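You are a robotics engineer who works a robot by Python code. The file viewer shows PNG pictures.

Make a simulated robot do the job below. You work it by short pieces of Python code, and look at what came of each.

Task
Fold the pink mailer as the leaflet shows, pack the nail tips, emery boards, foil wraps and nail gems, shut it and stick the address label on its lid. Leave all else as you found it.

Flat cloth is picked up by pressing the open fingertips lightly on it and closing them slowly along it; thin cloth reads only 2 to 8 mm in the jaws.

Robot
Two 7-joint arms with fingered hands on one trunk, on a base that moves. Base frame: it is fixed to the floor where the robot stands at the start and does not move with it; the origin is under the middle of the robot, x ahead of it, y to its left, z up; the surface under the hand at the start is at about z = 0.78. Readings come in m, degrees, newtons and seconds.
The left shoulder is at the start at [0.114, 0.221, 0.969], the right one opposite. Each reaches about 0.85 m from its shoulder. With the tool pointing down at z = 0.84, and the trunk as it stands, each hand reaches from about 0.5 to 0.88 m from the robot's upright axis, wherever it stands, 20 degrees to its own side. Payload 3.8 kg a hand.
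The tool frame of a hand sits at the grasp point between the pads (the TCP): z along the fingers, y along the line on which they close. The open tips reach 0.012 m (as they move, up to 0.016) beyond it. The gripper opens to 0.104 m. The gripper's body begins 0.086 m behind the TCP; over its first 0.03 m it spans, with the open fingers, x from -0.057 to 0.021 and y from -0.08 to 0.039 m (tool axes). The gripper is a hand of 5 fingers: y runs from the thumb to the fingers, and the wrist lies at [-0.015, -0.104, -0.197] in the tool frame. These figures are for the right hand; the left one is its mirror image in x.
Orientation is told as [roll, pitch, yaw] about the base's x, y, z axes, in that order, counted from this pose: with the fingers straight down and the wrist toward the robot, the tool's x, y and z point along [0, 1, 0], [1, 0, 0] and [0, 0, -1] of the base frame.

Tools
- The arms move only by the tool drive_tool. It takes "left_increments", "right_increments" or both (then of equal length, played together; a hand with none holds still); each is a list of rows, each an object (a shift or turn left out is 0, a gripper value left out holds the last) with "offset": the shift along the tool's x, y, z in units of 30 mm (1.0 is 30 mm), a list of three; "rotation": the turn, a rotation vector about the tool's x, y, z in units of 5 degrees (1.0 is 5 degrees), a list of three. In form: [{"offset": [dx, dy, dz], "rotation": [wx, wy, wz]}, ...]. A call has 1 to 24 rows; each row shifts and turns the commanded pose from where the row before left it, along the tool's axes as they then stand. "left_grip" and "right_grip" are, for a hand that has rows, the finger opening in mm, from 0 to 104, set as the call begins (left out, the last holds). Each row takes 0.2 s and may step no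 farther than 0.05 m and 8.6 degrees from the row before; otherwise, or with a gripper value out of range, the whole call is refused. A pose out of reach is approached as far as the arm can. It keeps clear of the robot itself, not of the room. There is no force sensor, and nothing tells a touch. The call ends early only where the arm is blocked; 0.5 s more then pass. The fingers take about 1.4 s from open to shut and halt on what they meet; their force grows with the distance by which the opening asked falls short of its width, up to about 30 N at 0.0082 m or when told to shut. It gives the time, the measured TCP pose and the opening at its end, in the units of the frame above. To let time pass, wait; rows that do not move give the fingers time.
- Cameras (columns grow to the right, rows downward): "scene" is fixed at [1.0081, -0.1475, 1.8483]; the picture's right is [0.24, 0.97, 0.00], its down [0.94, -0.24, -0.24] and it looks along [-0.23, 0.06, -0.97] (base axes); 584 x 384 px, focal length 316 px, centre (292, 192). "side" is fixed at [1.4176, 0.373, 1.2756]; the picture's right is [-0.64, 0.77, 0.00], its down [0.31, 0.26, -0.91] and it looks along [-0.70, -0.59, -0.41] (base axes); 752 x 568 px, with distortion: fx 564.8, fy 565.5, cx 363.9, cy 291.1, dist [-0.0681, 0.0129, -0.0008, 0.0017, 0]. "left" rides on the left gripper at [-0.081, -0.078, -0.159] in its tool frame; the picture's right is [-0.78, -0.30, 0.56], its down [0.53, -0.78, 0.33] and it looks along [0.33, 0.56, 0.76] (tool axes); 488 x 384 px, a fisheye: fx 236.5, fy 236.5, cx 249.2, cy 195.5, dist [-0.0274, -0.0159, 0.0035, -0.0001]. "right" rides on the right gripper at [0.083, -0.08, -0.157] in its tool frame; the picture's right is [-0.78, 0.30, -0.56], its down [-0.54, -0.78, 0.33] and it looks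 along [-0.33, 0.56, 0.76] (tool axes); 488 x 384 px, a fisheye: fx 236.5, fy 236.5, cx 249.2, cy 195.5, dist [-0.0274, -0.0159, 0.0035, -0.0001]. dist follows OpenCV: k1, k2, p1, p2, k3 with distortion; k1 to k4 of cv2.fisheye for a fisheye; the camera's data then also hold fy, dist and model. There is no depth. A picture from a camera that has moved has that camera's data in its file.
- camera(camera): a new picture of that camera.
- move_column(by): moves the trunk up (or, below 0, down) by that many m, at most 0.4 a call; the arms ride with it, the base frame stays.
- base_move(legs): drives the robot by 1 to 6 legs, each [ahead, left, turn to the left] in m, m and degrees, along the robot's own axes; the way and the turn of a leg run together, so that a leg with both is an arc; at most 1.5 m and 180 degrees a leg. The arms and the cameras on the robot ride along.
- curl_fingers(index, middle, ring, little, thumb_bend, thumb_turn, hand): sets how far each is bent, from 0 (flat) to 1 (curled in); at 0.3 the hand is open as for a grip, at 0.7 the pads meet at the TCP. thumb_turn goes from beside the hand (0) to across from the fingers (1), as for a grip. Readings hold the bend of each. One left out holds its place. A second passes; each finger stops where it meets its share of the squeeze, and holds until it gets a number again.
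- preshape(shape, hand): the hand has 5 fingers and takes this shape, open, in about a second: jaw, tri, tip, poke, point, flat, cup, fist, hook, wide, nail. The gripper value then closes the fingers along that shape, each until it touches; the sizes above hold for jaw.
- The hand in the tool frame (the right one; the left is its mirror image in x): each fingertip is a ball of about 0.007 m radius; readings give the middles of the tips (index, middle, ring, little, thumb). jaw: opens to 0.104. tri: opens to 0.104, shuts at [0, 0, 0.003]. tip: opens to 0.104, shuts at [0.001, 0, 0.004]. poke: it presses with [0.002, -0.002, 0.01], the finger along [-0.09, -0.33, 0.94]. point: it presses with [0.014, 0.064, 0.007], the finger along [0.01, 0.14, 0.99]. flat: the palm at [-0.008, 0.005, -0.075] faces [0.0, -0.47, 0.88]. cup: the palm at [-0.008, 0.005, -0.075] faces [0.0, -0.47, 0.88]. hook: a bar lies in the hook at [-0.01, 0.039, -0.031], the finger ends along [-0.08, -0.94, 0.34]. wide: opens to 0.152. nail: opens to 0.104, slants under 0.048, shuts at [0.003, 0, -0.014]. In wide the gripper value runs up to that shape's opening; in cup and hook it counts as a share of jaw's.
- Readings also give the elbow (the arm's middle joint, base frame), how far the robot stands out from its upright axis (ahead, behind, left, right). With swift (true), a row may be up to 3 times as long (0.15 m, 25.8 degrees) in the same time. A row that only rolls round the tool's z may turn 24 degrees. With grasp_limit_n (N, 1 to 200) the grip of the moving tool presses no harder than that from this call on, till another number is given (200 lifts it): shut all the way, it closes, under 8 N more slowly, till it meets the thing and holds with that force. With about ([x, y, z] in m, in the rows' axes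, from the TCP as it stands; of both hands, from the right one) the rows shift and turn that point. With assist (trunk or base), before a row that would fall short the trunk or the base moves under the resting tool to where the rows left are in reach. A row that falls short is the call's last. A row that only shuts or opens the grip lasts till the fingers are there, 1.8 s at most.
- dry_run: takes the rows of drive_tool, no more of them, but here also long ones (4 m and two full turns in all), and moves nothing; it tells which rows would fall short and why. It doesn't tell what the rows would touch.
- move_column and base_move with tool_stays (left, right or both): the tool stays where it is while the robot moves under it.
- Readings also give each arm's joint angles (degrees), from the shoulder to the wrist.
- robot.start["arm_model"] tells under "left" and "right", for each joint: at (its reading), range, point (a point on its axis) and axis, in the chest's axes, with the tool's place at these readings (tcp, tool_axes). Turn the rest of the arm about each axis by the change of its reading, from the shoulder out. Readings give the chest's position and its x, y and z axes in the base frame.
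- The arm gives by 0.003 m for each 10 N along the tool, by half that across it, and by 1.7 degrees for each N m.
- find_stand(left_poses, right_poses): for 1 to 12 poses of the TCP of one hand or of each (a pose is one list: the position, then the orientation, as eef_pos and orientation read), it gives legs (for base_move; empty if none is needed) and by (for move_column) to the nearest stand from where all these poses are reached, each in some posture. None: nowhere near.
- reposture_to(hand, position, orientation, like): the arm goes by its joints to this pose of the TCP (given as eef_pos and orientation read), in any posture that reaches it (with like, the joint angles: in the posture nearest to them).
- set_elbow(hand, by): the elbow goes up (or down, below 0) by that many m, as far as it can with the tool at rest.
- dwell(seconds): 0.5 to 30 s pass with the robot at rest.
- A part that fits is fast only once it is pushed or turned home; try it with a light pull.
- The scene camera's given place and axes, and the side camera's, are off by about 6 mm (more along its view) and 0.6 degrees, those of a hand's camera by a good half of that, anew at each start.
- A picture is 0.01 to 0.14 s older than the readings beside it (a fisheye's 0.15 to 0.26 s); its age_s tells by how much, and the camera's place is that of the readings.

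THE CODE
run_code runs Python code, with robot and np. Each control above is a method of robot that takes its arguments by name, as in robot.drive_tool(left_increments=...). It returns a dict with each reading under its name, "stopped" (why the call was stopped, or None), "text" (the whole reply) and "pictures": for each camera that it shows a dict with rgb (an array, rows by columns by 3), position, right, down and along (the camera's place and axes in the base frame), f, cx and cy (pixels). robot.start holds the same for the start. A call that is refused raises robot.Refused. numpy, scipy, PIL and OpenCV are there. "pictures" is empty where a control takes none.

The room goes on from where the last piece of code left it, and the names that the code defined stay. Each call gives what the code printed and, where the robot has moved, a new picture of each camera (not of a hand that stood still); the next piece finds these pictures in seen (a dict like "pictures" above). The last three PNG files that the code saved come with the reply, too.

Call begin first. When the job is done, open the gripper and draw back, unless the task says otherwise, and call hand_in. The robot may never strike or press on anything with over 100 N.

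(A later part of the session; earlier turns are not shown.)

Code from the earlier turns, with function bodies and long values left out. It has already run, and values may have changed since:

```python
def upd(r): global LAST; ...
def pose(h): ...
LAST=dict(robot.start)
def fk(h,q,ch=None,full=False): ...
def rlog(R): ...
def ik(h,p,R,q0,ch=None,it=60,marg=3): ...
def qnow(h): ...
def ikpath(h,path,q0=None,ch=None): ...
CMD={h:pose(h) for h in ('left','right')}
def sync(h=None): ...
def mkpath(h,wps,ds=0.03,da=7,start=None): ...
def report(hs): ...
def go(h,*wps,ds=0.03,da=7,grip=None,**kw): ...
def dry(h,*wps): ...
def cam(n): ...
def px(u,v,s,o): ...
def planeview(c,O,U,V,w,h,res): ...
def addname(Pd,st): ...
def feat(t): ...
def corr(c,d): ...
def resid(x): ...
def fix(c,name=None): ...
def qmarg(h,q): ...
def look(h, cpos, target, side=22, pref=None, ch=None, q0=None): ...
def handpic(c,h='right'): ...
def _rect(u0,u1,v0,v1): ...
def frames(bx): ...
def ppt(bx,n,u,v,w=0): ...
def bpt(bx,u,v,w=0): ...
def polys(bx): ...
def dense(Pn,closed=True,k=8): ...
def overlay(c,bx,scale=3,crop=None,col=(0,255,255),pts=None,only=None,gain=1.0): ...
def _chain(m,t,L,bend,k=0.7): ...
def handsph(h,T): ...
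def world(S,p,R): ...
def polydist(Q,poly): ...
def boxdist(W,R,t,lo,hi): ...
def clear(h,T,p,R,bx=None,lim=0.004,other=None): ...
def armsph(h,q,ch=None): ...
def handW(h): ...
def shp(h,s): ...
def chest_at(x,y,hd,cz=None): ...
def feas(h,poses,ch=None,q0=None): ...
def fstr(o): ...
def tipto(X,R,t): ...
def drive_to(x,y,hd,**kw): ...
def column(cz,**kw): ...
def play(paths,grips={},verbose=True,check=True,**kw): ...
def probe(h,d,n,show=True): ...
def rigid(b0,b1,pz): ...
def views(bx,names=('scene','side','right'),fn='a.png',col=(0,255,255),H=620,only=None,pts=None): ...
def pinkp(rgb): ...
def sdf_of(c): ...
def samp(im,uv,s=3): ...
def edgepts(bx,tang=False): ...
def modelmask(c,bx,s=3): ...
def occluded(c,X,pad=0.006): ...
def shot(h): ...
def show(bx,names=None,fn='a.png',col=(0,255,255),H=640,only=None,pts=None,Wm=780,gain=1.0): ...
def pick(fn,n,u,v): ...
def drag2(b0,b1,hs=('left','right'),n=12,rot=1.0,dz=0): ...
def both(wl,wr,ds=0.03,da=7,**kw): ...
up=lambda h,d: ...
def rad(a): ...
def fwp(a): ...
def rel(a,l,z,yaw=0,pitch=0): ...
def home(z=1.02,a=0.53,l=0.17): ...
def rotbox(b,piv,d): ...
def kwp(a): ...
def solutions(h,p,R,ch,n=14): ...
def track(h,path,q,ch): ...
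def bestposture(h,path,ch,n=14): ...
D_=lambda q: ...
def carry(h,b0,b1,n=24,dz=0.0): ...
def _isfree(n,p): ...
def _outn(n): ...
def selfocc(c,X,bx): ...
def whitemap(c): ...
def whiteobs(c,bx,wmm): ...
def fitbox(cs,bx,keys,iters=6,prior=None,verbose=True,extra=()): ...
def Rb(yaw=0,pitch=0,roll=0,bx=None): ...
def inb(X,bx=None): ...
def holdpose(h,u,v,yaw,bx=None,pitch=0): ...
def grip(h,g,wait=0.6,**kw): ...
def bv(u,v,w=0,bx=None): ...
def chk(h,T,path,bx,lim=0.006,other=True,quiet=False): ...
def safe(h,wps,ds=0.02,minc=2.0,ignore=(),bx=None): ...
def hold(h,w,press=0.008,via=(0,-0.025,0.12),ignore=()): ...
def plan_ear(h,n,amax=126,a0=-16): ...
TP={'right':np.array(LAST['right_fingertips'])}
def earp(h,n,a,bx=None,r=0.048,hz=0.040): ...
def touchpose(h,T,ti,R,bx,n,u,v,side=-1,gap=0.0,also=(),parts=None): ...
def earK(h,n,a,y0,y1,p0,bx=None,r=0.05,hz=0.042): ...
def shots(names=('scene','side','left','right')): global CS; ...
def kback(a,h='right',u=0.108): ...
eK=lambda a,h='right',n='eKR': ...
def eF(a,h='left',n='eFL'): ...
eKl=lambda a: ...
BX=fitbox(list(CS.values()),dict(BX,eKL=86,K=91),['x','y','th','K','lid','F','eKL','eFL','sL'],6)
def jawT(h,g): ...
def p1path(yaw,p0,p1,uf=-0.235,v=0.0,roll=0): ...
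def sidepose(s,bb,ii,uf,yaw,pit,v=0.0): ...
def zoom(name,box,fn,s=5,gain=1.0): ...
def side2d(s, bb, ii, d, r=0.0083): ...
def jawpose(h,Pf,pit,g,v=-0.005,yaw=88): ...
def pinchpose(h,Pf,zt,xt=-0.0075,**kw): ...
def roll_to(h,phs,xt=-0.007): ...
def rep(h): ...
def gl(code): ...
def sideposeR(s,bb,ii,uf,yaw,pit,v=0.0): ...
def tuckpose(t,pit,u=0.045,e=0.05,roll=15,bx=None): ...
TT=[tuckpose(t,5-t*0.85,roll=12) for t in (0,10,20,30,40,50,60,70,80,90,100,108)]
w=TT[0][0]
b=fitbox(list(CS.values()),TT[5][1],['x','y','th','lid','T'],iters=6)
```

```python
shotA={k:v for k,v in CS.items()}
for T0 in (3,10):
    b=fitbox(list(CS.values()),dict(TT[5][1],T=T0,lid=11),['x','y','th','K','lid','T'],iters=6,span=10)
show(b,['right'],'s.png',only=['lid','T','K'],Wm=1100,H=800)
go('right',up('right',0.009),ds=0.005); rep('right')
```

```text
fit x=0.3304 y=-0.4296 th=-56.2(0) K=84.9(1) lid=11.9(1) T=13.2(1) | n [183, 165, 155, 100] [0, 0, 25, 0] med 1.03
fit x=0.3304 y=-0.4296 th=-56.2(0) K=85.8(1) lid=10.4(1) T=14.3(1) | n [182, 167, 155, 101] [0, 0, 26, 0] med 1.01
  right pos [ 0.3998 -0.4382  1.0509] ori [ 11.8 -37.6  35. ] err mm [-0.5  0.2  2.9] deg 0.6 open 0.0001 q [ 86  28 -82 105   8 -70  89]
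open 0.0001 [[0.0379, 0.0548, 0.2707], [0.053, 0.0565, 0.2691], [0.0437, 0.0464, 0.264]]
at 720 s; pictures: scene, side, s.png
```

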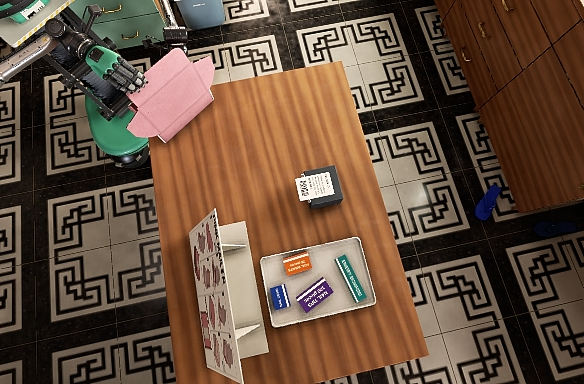

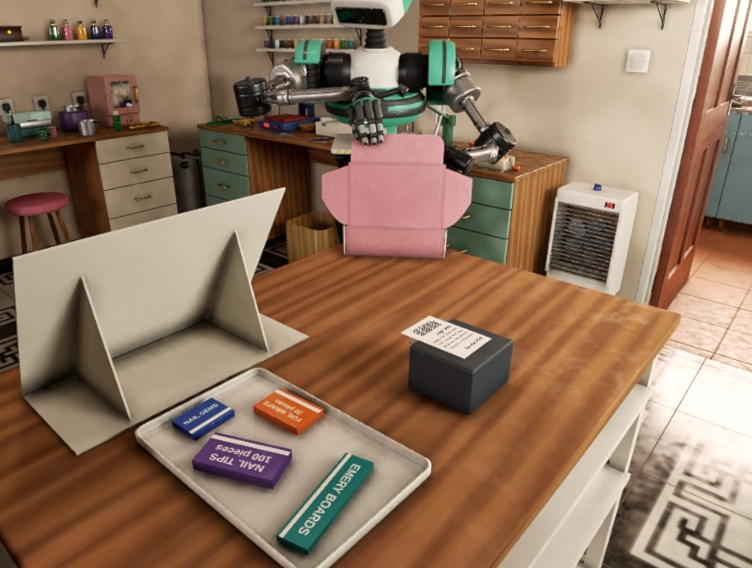

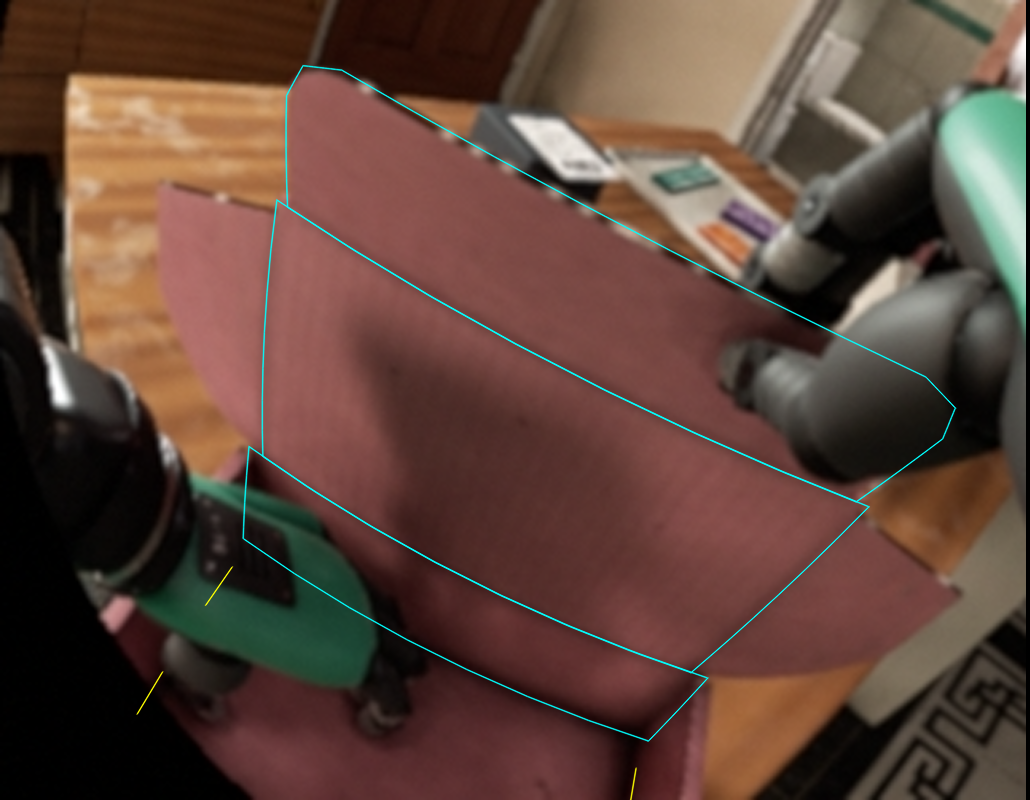

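```python
def perr(h): return (pose(h)[0]-CMD[h][0])*1000
X0=CMD['right'][0]+CMD['right'][1]@[0,0,0.003]-[0,0,0.003]
for pit in (-47,-56,-65):
    go('right',tipto(X0,Rb(0,pit,12),[0,0,0.003]),ds=0.004,da=4); rep('right')
shots(['scene','side','left','right'])
b=fitbox(list(CS.values()),dict(BX,lid=8,T=25),['x','y','th','K','lid','T'],iters=7,span=15)
show(b,['side','right'],'s.png',only=['lid','T','K'])
```

```text
right pos [ 0.3986 -0.4391  1.05  ] ori [ 11.7 -47.2  35.1] err mm [-1.4 -0.5  5.3] deg 0.6 open 0.0001 q [ 84  28 -86 107  -6 -70  95]
open 0.0001 [[0.0368, 0.0541, 0.2711], [0.0522, 0.0562, 0.2679], [0.0432, 0.0455, 0.2633]]
  right pos [ 0.3992 -0.4399  1.0485] ori [ 11.6 -55.6  35.5] err mm [-0.5 -1.1  4.1] deg 1.0 open 0.0001 q [ 81  28 -89 106 -19 -70 100]
open 0.0001 [[0.036, 0.0537, 0.2716], [0.0558, 0.0571, 0.2667], [0.0442, 0.0464, 0.2614]]
  right pos [ 0.397 -0.438  1.045] ori [ 10.8 -64.5  36.1] err mm [-2.6  0.9  1. ] deg 1.0 open 0.0001 q [ 80  28 -93 104 -33 -72 106]
open 0.0001 [[0.0373, 0.0527, 0.268], [0.0542, 0.0556, 0.2651], [0.0417, 0.047, 0.2556]]
fit x=0.3315 y=-0.4279 th=-56.0(0) K=81.5(1) lid=14.5(1) T=29.0(1) | n [188, 162, 151, 63] [0, 0, 26, 0] med 1.15
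at 724 s; pictures: scene, right, side, s.png
```

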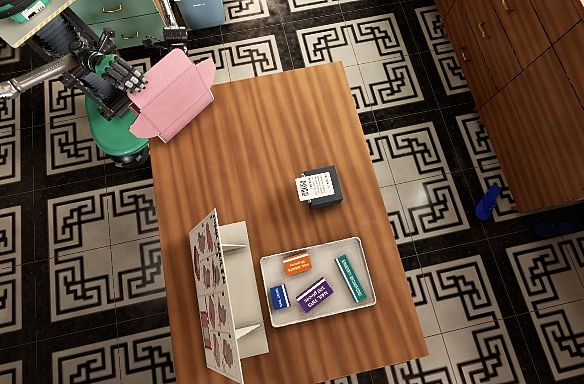

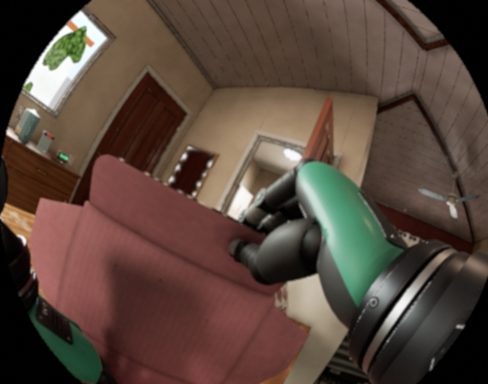

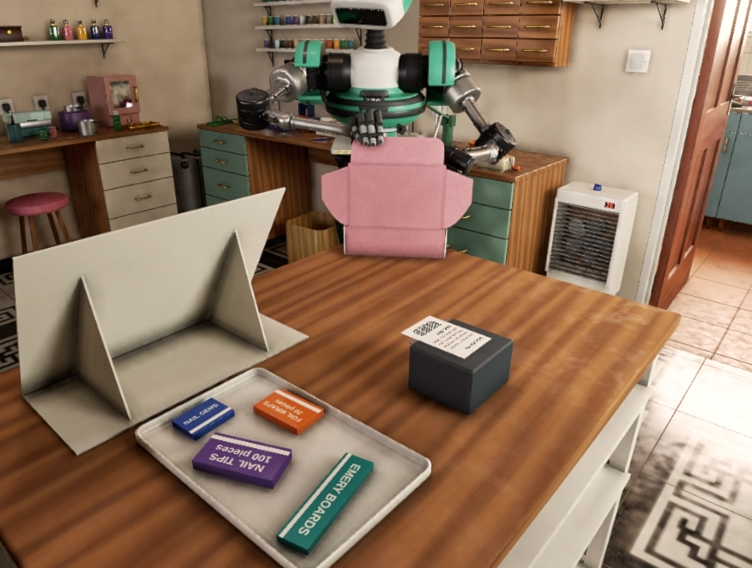

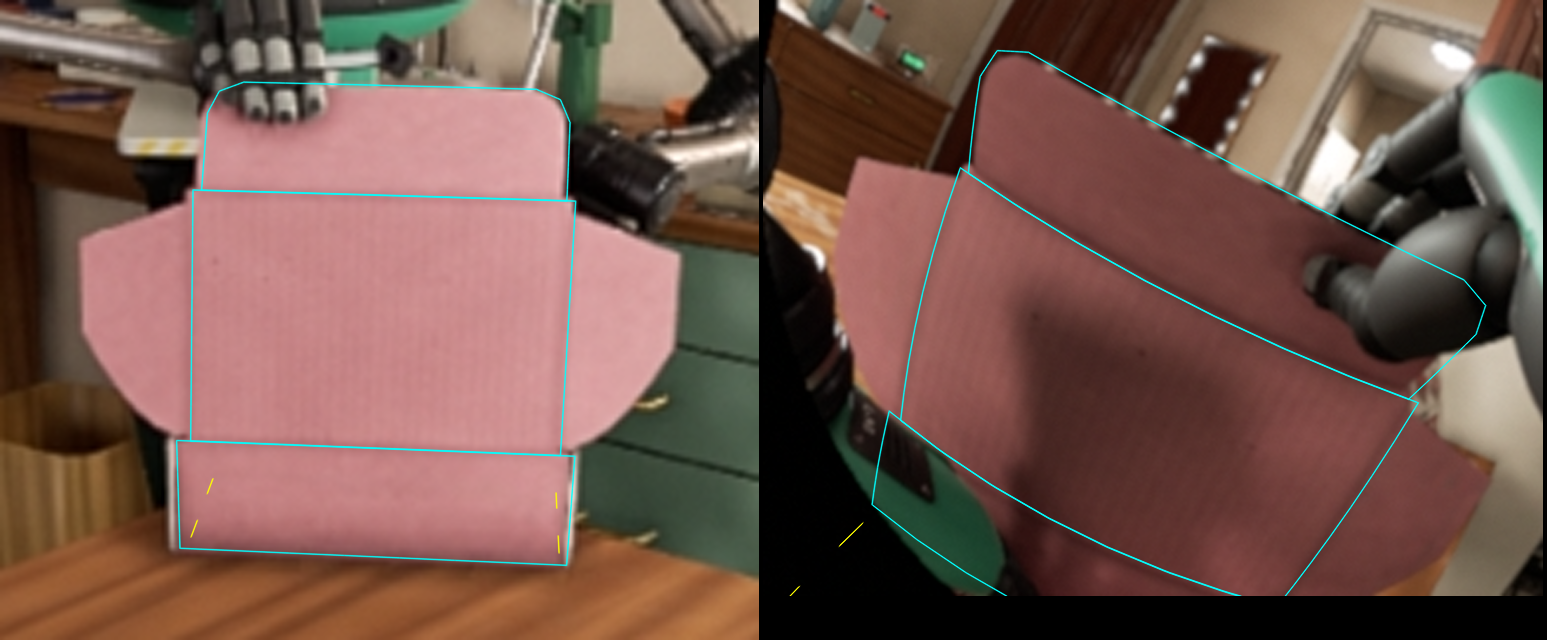

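```python
bxT=dict(BX,lid=7)
for t,pit in ((38,-68),(48,-71),(60,-74),(72,-78),(84,-82),(96,-86),(107,-90)):
    w,m=tuckpose(t,pit,roll=12,e=0.049,bx=bxT)
    c=chk('right',jawT('right',3),[w],m,0.03,quiet=True)
    go('right',w,ds=0.005,da=4); e=np.linalg.norm(perr('right')); print(t,c.get('other'))
    if e>10: print('stop'); break
shots(['scene','side','left','right'])
b=fitbox(list(CS.values()),m,['x','y','th','K','lid','T'],iters=7,span=15)
show(b,['side','right'],'s.png',only=['lid','T','K'])
```

```text
right pos [ 0.3893 -0.444   1.0436] ori [ 11.2 -67.8  35.7] err mm [-1.1  1.2  2.9] deg 0.8 open 0.0001 q [ 78  28 -94 105 -38 -74 108]
38 None
  right pos [ 0.3844 -0.4477  1.0373] ori [ 10.  -71.   36.8] err mm [-1.   0.8  2.9] deg 0.9 open 0.0001 q [ 77  27 -96 104 -43 -75 109]
48 None
  right pos [ 0.3794 -0.4515  1.0303] ori [ 10.7 -74.4  36.1] err mm [-1.4  0.2  4.6] deg 0.8 open 0.0001 q [ 76  26 -98 102 -49 -77 112]
60 None
  right pos [ 0.3771 -0.4532  1.0205] ori [  8.9 -78.3  37.5] err mm [-0.6  0.6  4.6] deg 0.7 open 0.0001 q [  75   25 -100  100  -54  -80  114]
72 None
  right pos [ 0.374  -0.4545  1.0088] ori [  9.3 -82.4  37.2] err mm [-2.3  0.2  3.2] deg 0.6 open 0.0001 q [  73   24 -102   96  -60  -82  118]
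84 None
  right pos [ 0.3745 -0.453   0.9996] ori [  5.5 -86.6  41. ] err mm [-2.3  1.4  4.4] deg 0.8 open 0.0001 q [  72   22 -104   91  -65  -84  121]
96 None
  right pos [ 0.3776 -0.4502  0.9917] ori [-141.   -89.1 -172.6] err mm [-1.1  2.9  5.8] deg 0.9 open 0.0001 q [  70   20 -105   85  -70  -86  124]
107 None
fit x=0.3317 y=-0.4282 th=-56.1(0) K=86.7(1) lid=7.4(1) T=106.0(1) | n [183, 194, 152, 35] [0, 0, 26, 0] med 1.28
at 732 s; pictures: scene, right, side, s.png
```

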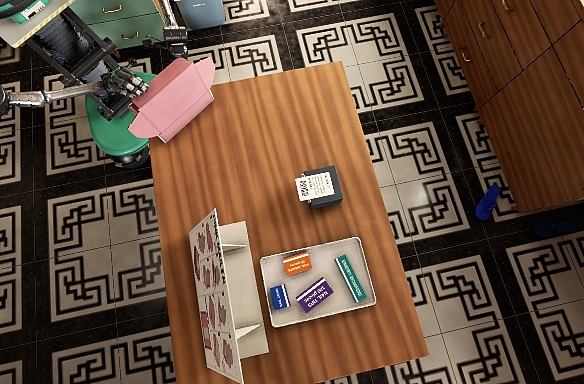

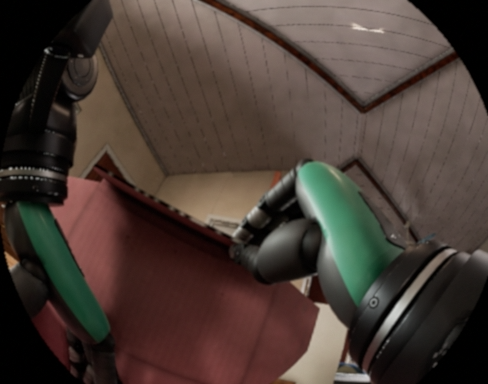

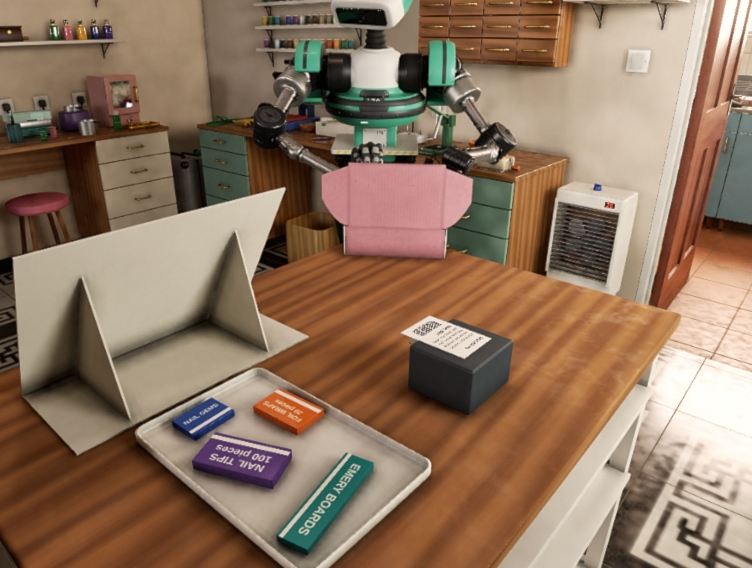

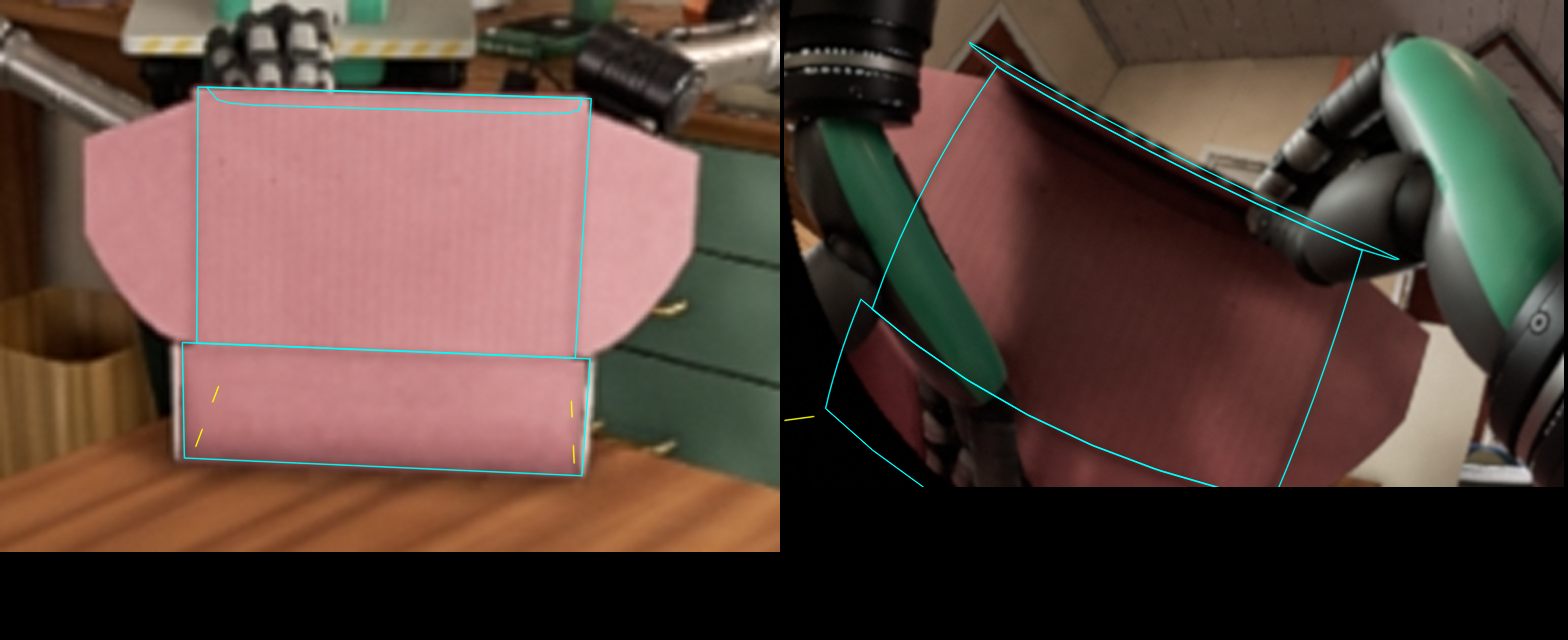

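```python
w,m=tuckpose(111,-91,roll=12,e=0.049,bx=bxT); go('right',w,ds=0.005)
go('right',*[tuckpose(t,p,roll=12,e=0.049,bx=bxT)[0] for t,p in ((96,-86),(84,-82),(72,-78))],ds=0.006)
grip('right',35,wait=0.6)
go('right',(CMD['right'][0]+CMD['right'][1]@[0,0,-0.05],None),ds=0.012)
safe('right',[(bpt(BX,0.17,-0.04,0.23),Rb(35,-40,5)),(bpt(BX,0.24,-0.03,0.17),Rb(55,-25))],ds=0.02,bx=dict(bxT,T=70))
shots(['scene','side','left','right'])
b=fitbox(list(CS.values()),dict(bxT,T=70),['x','y','th','K','lid','T'],iters=7)
show(b,['side','right'],'s.png',only=['lid','T','K','dR','dL'])
```

```text
right pos [ 0.3792 -0.4523  0.9895] ori [-167.7  -88.  -146.5] err mm [-0.6  0.1  6.9] deg 1.1 open 0.0001 q [  70   19 -105   83  -71  -87  125]
  right pos [ 0.379  -0.4528  1.0154] ori [  9.3 -78.   36.8] err mm [ 1.3  1.  -0.5] deg 0.6 open 0.0001 q [  74   25 -100   99  -54  -80  114]
right opening 0.0325 [[0.0049, 0.024, 0.0034], [-0.0111, 0.0234, 0.0046], [-0.0267, 0.0248, 0.001], [-0.0422, 0.0278, -0.0113], [-0.0002, -0.0266, 0.0031]]
  right pos [ 0.3442 -0.4883  1.0257] ori [ 10.8 -78.1  35.2] err mm [ 0.2  1.1 -0.4] deg 0.4 open 0.0325 q [  73   29 -101  110  -55  -85  109]
right 12 clear {} ik 0.0000 marg 3
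  right pos [ 0.4431 -0.6433  0.952 ] ori [ -0.3 -25.2  89.4] err mm [-0.2  1.1  1. ] deg 0.3 open 0.0325 q [ 133   61 -146  110    5   13   87]
fit x=0.3327 y=-0.4302 th=-56.1(0) K=82.2(1) lid=10.2(1) T=67.2(1) | n [202, 174, 150, 208] [0, 0, 27, 27] med 1.16
at 742 s; pictures: scene, right, side, s.png
```

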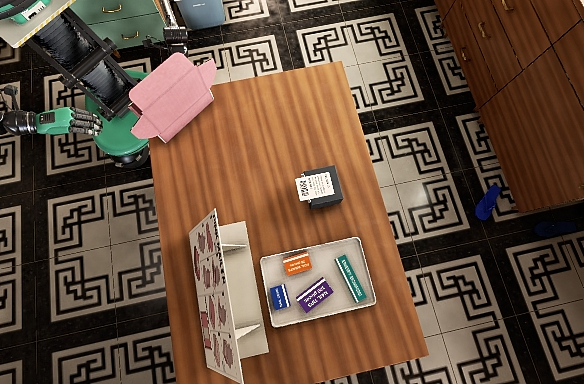

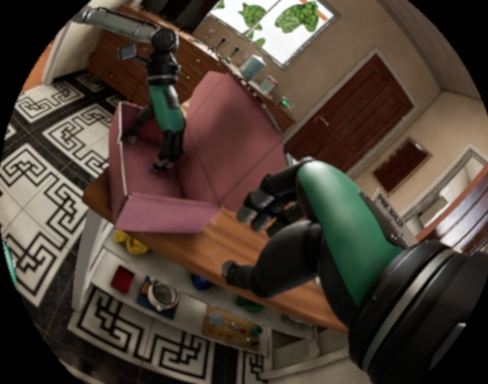

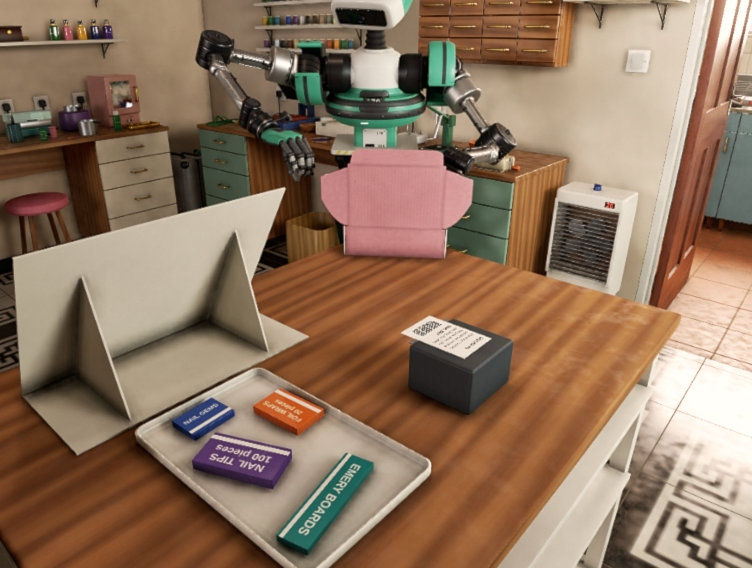

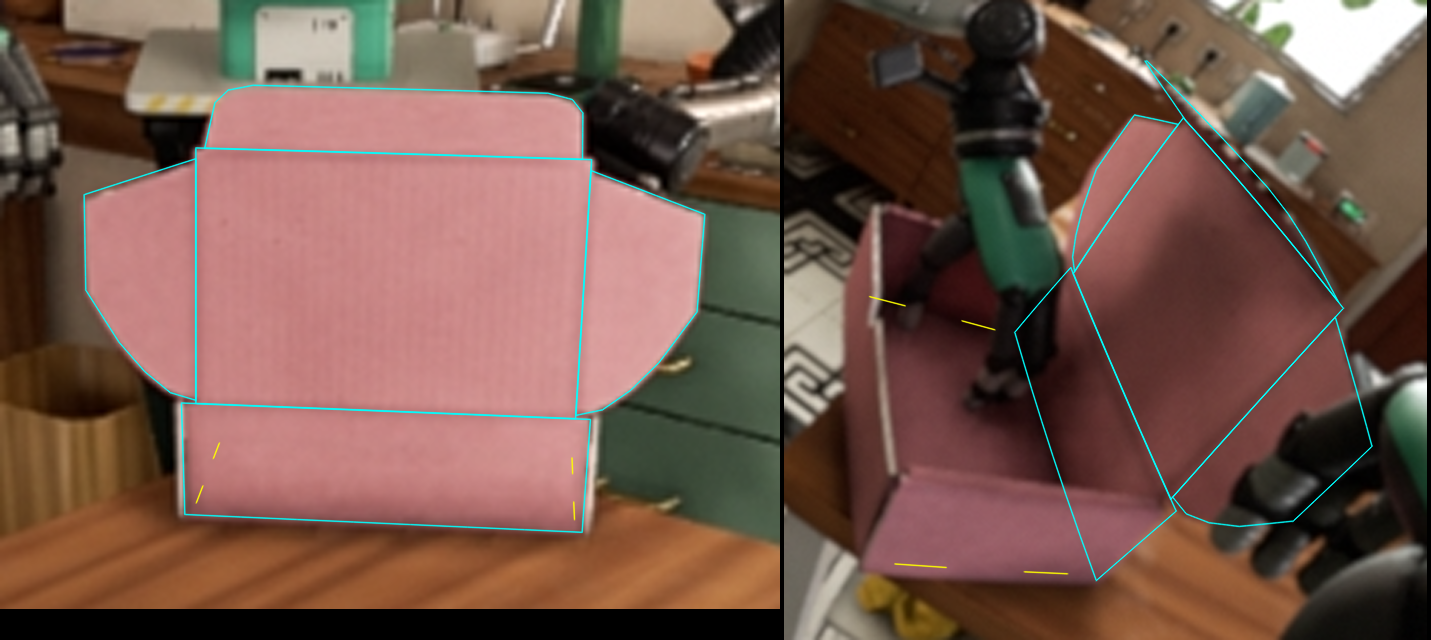

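```python
BX.update(x=0.3322,y=-0.4292,th=-56.05,K=85,lid=7,T=67)
upd(robot.set_elbow(hand='right',by=-0.25)); print(LAST['right_joint angles'],LAST['right_elbow'],LAST['stopped'])
def Rside(h,psi,tilt=0,bx=None):
    # fingers point at the box from the side (psi=0), psi>0 turns them toward +v; thumb toward the front; tilt>0 points them down
    sg=1 if h=='right' else -1
    z=bv(-sg*np.cos(np.radians(psi))*np.cos(np.radians(tilt)),np.sin(np.radians(psi))*np.cos(np.radians(tilt)),-np.sin(np.radians(tilt)),bx)
    y=bv(sg*np.sin(np.radians(psi)),np.cos(np.radians(psi)),0,bx); return np.c_[np.cross(y,z),y,z]
def dustpath(h,T,ds_,psis,tilt,a=0.068,e=0.05,ti=0,lids=None):
    sg=1 if h=='right' else -1; n='dR' if h=='right' else 'dL'; out=[]
    for k,(d,psi) in enumerate(zip(ds_,psis)):
        m=dict(BX,**{n:d}); 
        if lids is not None: m['lid']=lids[k]
        out.append((touchpose(h,T,ti,Rside(h,psi,tilt),m,n,sg*(0.110+e),0.150+a,side=-1),m))
    return out
DS=(-12,0,20,40,60,80,100,115,128)
for tilt in (0,20,40):
    for psis in ([0,0,5,15,20,20,20,20,20],[10,10,15,25,30,30,30,30,30]):
        D_=dustpath('right',TP['right'],DS,psis,tilt)
        o=feas('right',[a[0] for a in D_],q0=np.radians(LAST['right_joint angles'])); print(tilt,psis[0],fstr(o))
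        print('   ',np.round([inb(a[0][0]+a[0][1]@TP['right'][0]) for a in D_[1::2]],3).tolist())
```

```text
[56.6, 68.3, -56.2, 109.4, -77.7, 32.1, 148.9] [0.331, -1.1258, 1.0872] None
0 0 err 0.000 marg 34 q [ 64  36 -81  60  21  33 136] [  8  11 -24 102  39  -9  62]
    [[0.16, 0.09, 0.142], [0.153, 0.054, 0.141], [0.127, 0.032, 0.14], [0.096, 0.031, 0.14]]
0 10 err 0.000 marg 19 q [ 60  29 -71  57  24  22 127] [  1  -4 -20 103   9  -9  76]
    [[0.16, 0.14, 0.144], [0.153, 0.054, 0.141], [0.127, 0.032, 0.14], [0.096, 0.031, 0.14]]
20 0 err 0.000 marg 29 q [  83   39 -103   68   19   19  140] [ 14  19 -30 112   9 -34  89]
    [[0.16, 0.09, 0.142], [0.153, 0.054, 0.141], [0.127, 0.032, 0.14], [0.096, 0.031, 0.14]]
20 10 err 0.000 marg 28 q [ 78  36 -94  69  31   6 127] [ 10   8 -29 112 -12 -39  98]
    [[0.16, 0.151, 0.144], [0.153, 0.054, 0.141], [0.127, 0.032, 0.14], [0.096, 0.031, 0.14]]
40 0 err 0.000 marg 13 q [ 107   29 -134   69   24   12  147] [ 39  34 -51 115  11 -58 105]
    [[0.16, 0.142, 0.144], [0.153, 0.054, 0.141], [0.127, 0.032, 0.14], [0.096, 0.031, 0.14]]
40 10 err 0.000 marg 19 q [ 105   29 -128   72   53   -3  121] [ 31  21 -46 114  -4 -68 105]
    [[0.16, 0.173, 0.145], [0.153, 0.054, 0.141], [0.127, 0.032, 0.14], [0.096, 0.031, 0.14]]
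at 745 s; pictures: scene, side
```

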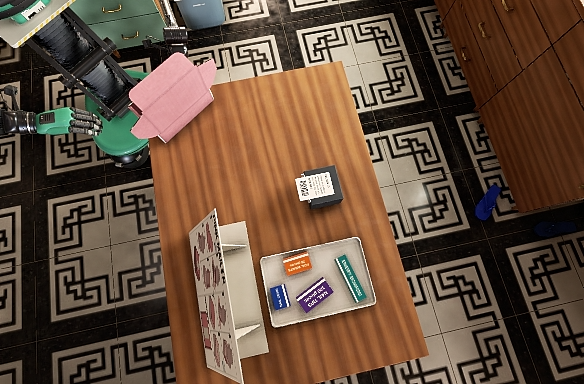

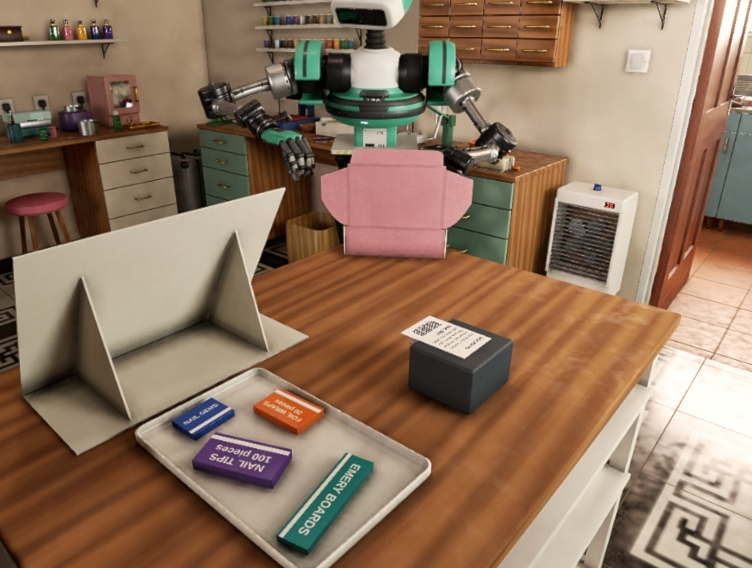

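```python
upd(robot.preshape(shape='point',hand='right'))
go('left',up('left',0.022),ds=0.006)
w=holdpose('left',0.012,-0.012,-55)
safe('left',[(w[0]+[0,0,0.012],w[1])],ds=0.015)
go('left',(w[0]-[0,0,0.009],w[1]),ds=0.006)
TPr=np.array(LAST['right_fingertips']); print(TPr)
def dustpath(h,T,ds_,psis,tilt,a=0.068,es=None,ti=0):
    sg=1 if h=='right' else -1; n='dR' if h=='right' else 'dL'; out=[]
    for k,(d,psi) in enumerate(zip(ds_,psis)):
        m=dict(BX,**{n:d}); e=0.05 if es is None else es[k]
        out.append((touchpose(h,T,ti,Rside(h,psi,tilt),m,n,sg*(0.110+e),0.150+a,side=-1,parts=('index',)),m))
    return out
DS=(-15,0,20,40,60,80,100,115,128); ES_=[0.048,0.048,0.049,0.05,0.05,0.05,0.048,0.046,0.045]
D_=dustpath('right',TPr,DS,[0,0,3,8,14,18,20,20,20],12,es=ES_)
print(np.round([inb(a[0][0]+a[0][1]@TPr[0]) for a in D_],3).tolist())
chk('right',TPr,[a[0] for a in D_],[a[1] for a in D_],0.03)
pre=(D_[0][0][0]+bv(0.06,0.0,0.0),D_[0][0][1])
pth=mkpath('right',[pre,D_[0][0]],0.02); chk('right',TPr,pth,BX,0.02)
o=ikpath('right',pth[::2]+[a[0] for a in D_]); print([np.round(np.degrees(q)).astype(int).tolist() for q,_,_ in o])
```

```text
left pos [ 0.3    -0.3877  0.8072] ori [  0.   -0.4 -20.5] err mm [-0.4 -1.1  0.2] deg 0.1 open 0.0677 q [ 47  34 -42  83  67 -64 -31]
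left 5 clear {} ik 0.0000 marg 52
  left pos [ 0.3275 -0.4461  0.806 ] ori [  0.   -0.7 -20.9] err mm [-1.4 -0.2  0.7] deg 0.2 open 0.0677 q [ 48  29 -45  86  61 -63 -24]
  left pos [ 0.3292 -0.4455  0.795 ] ori [  0.2  -0.6 -21.1] err mm [ 0.3  0.4 10.7] deg 0.3 open 0.0676 q [ 47  28 -46  84  60 -62 -25]
[[ 0.0144  0.0612 -0.0004]
 [-0.0109 -0.0067 -0.0585]
 [-0.0256 -0.0095 -0.0625]
 [-0.0377 -0.0089 -0.0668]
 [ 0.0163  0.0314 -0.0271]]
[[0.153, 0.106, 0.143], [0.158, 0.089, 0.142], [0.159, 0.071, 0.141], [0.153, 0.054, 0.141], [0.142, 0.041, 0.14], [0.127, 0.032, 0.14], [0.11, 0.031, 0.14], [0.098, 0.035, 0.14], [0.089, 0.04, 0.14]]
right 9 clear {'dR': ('index2', 0.0, 0), 'eFR': ('little1', 18.3, 8), 'sR': ('little1', 15.2, 8), 'bR': ('little1', 15.2, 8), 'iR': ('little1', 16.9, 8)} ik 0.0000 marg 19
right 16 clear {'dR': ('thumb3', -2.4, 15)} ik 0.0000 marg 24
[[60, 68, -61, 106, -70, 30, 148], [64, 66, -68, 101, -56, 28, 146], [68, 65, -76, 95, -40, 26, 143], [71, 62, -82, 91, -22, 25, 138], [72, 60, -86, 86, -6, 25, 135], [72, 57, -90, 83, 9, 25, 133], [72, 55, -93, 80, 22, 26, 133], [73, 51, -94, 82, 28, 21, 127], [73, 49, -95, 82, 33, 19, 123], [72, 52, -94, 87, 36, 19, 118], [64, 55, -85, 94, 44, 13, 107], [39, 53, -57, 101, 53, 0, 85], [16, 36, -30, 108, 40, -15, 78], [10, 25, -24, 111, 29, -21, 78], [8, 17, -23, 111, 22, -24, 78], [9, 15, -24, 109, 20, -24, 78], [10, 14, -25, 108, 18, -24, 79]]
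at 751 s; pictures: scene, right, left, side
```

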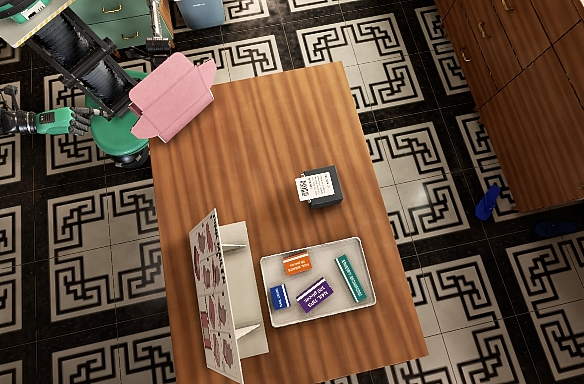

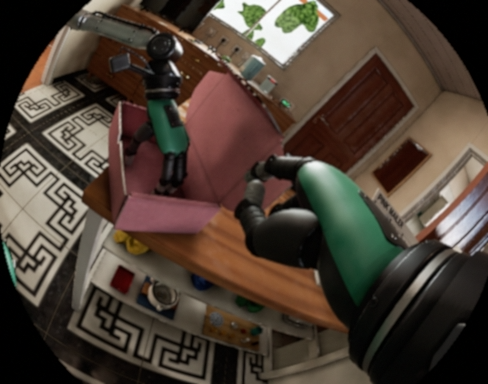

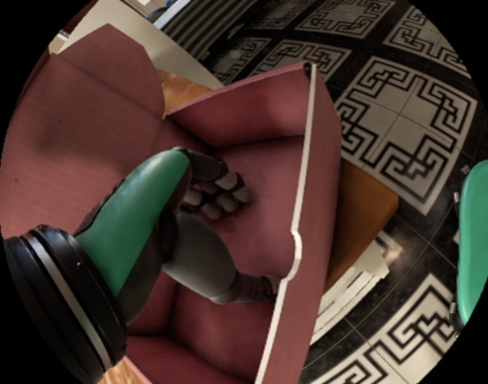

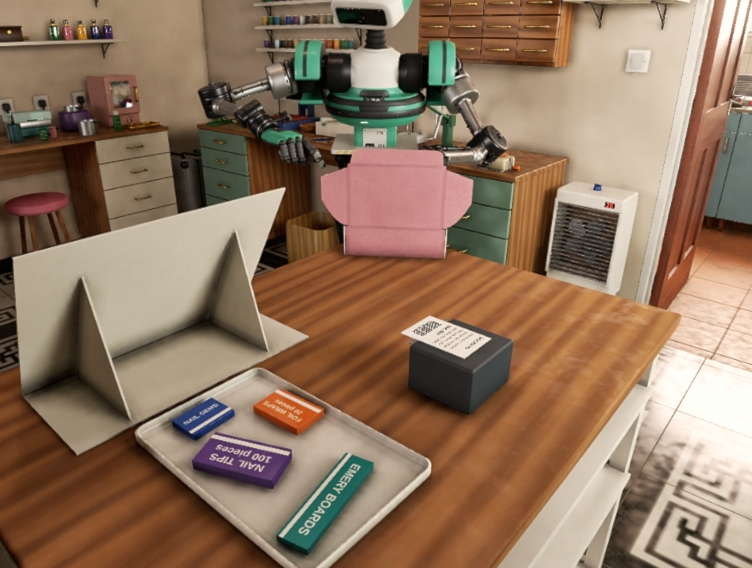

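```python
Rs=Rside('right',-3,12)
w0=tipto(bpt(BX,0.161,0.099,0.142),Rs,TPr[0])
safe('right',[(w0[0]+bv(0.06,0,0),Rs),w0],ds=0.02)
shots(['side','right']); show(BX,['side','right'],'s0.png',only=['lid','T','K','dR','dL'])
go('right',*[a[0] for a in D_[1:5]],ds=0.006)
shots(['scene','side','left','right'])
b=fitbox(list(CS.values()),D_[4][1],['x','y','th','lid','dR'],iters=7)
show(b,['side','left','right'],'s.png',only=['lid','T','K','dR','dL'],Wm=520)
```

```text
right 16 clear {} ik 0.0000 marg 25
  right pos [ 0.4582 -0.5452  0.9085] ori [77.7  0.  36.7] err mm [ 1.3  1.1 -0.3] deg 0.4 open 0.0959 q [ 52  47 -64  80 -22  23 163]
  right pos [ 0.3898 -0.5471  0.9076] ori [78.   0.3 19.5] err mm [1.1 0.4 0.5] deg 0.5 open 0.0959 q [ 31  49 -52 108 -16 -12 150]
fit x=0.3327 y=-0.4296 th=-55.8(0) lid=15.7(0) dR=47.8(1) | n [181, 172, 128, 161] [0, 0, 21, 28] med 1.05
at 759 s; pictures: scene, right, side, s0.png, s.png
```

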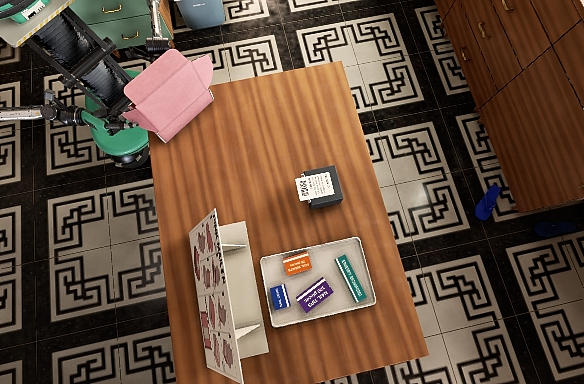

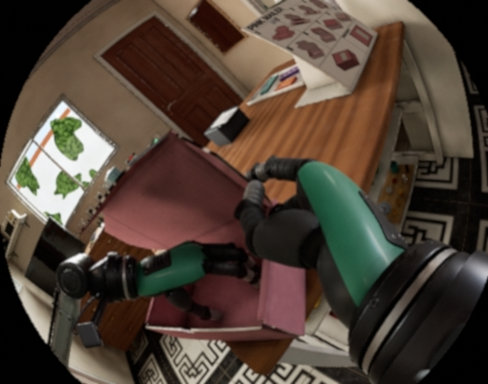

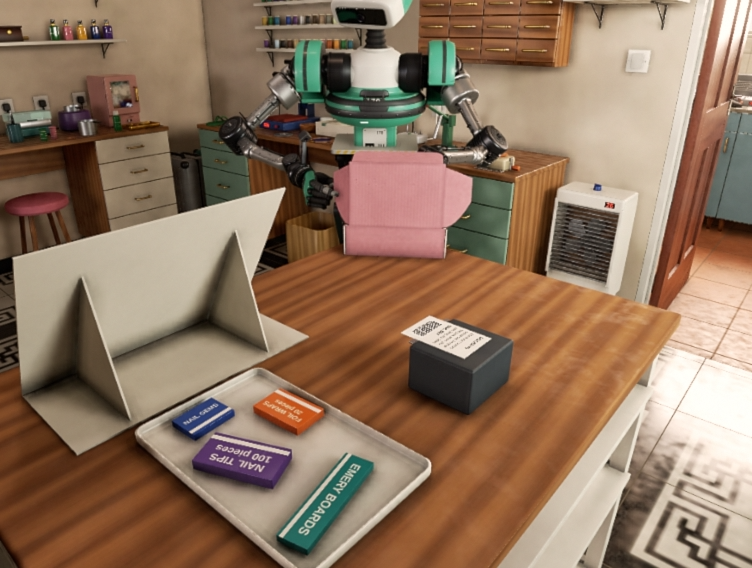

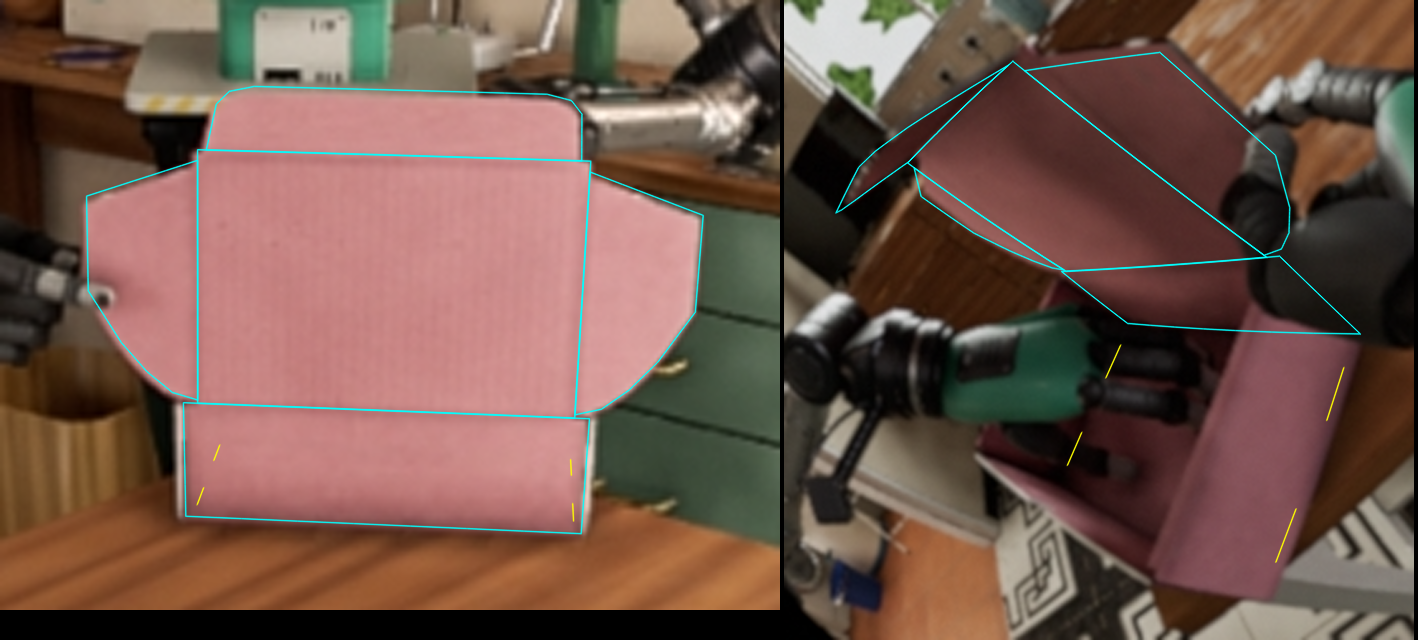

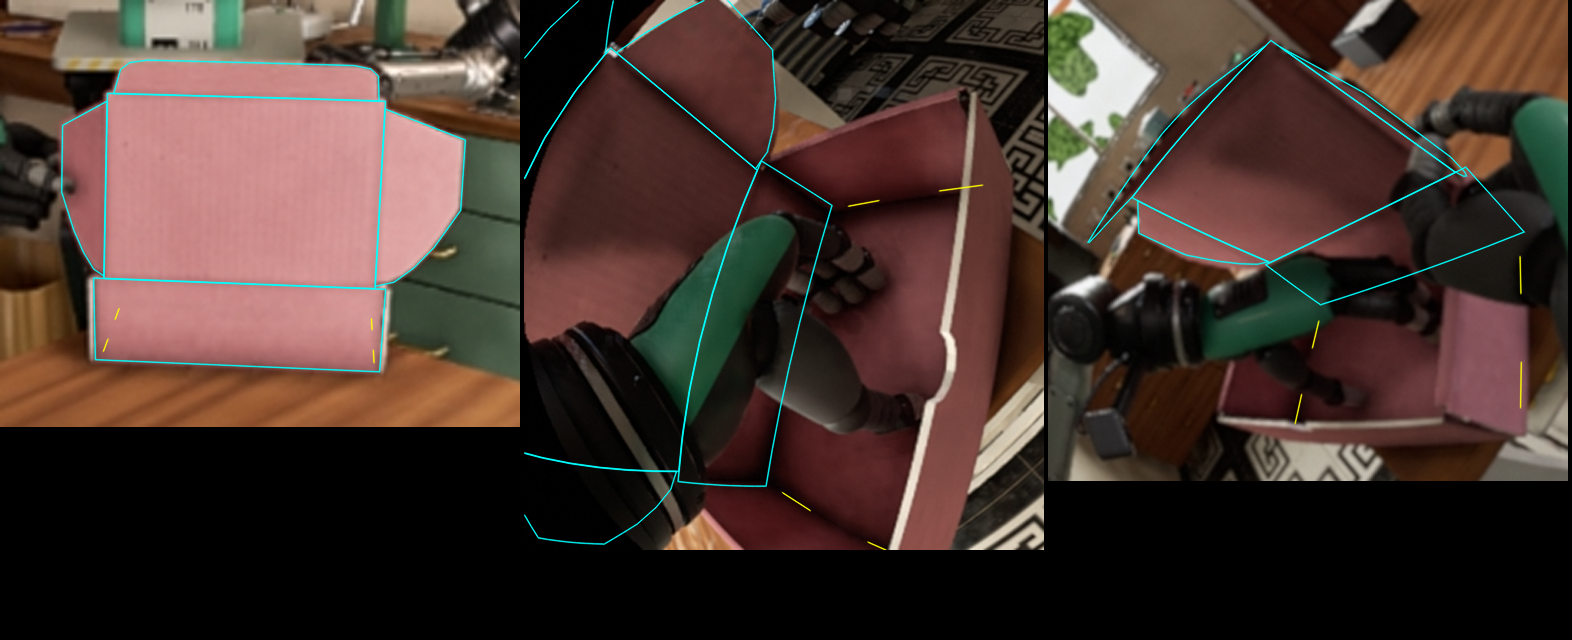

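```python
def dustpose(h,T,d,psi,e,lid,tilt=12,a=0.072):
    sg=1 if h=='right' else -1; n='dR' if h=='right' else 'dL'; m=dict(BX,lid=lid,**{n:d})
    return touchpose(h,T,0,Rside(h,psi,tilt),m,n,sg*(0.110+e),0.150+a,side=-1,parts=('index',)),m
D2=[dustpose('right',TPr,*a) for a in ((62,18,0.047,15),(76,22,0.048,14),(90,25,0.048,13),(105,25,0.047,11))]
chk('right',TPr,[a[0] for a in D2],[a[1] for a in D2],0.03)
go('right',*[a[0] for a in D2],ds=0.006)
shots(['scene','side','left','right'])
b=fitbox(list(CS.values()),D2[-1][1],['x','y','th','lid','dR'],iters=7)
show(b,['side','left','right'],'s.png',only=['lid','T','K','dR','dL'],Wm=520)
```

```text
right 4 clear {'dR': ('index3', 0.0, 0), 'eFR': ('little1', 19.7, 3), 'sR': ('little1', 18.5, 3), 'bR': ('little1', 18.5, 3), 'iR': ('little1', 23.0, 3), 'F': ('little2', 28.2, 3)} ik 0.0000 marg 31
  right pos [ 0.3561 -0.5135  0.9063] ori [78.   0.   8.5] err mm [ 2.  -0.1 -0.9] deg 0.4 open 0.0959 q [ 23  35 -47 112 -25 -30 144]
fit x=0.3325 y=-0.4296 th=-55.9(0) lid=13.4(0) dR=104.4(1) | n [180, 204, 127, 149] [0, 0, 21, 28] med 1.06
at 762 s; pictures: scene, right, side, s.png
```

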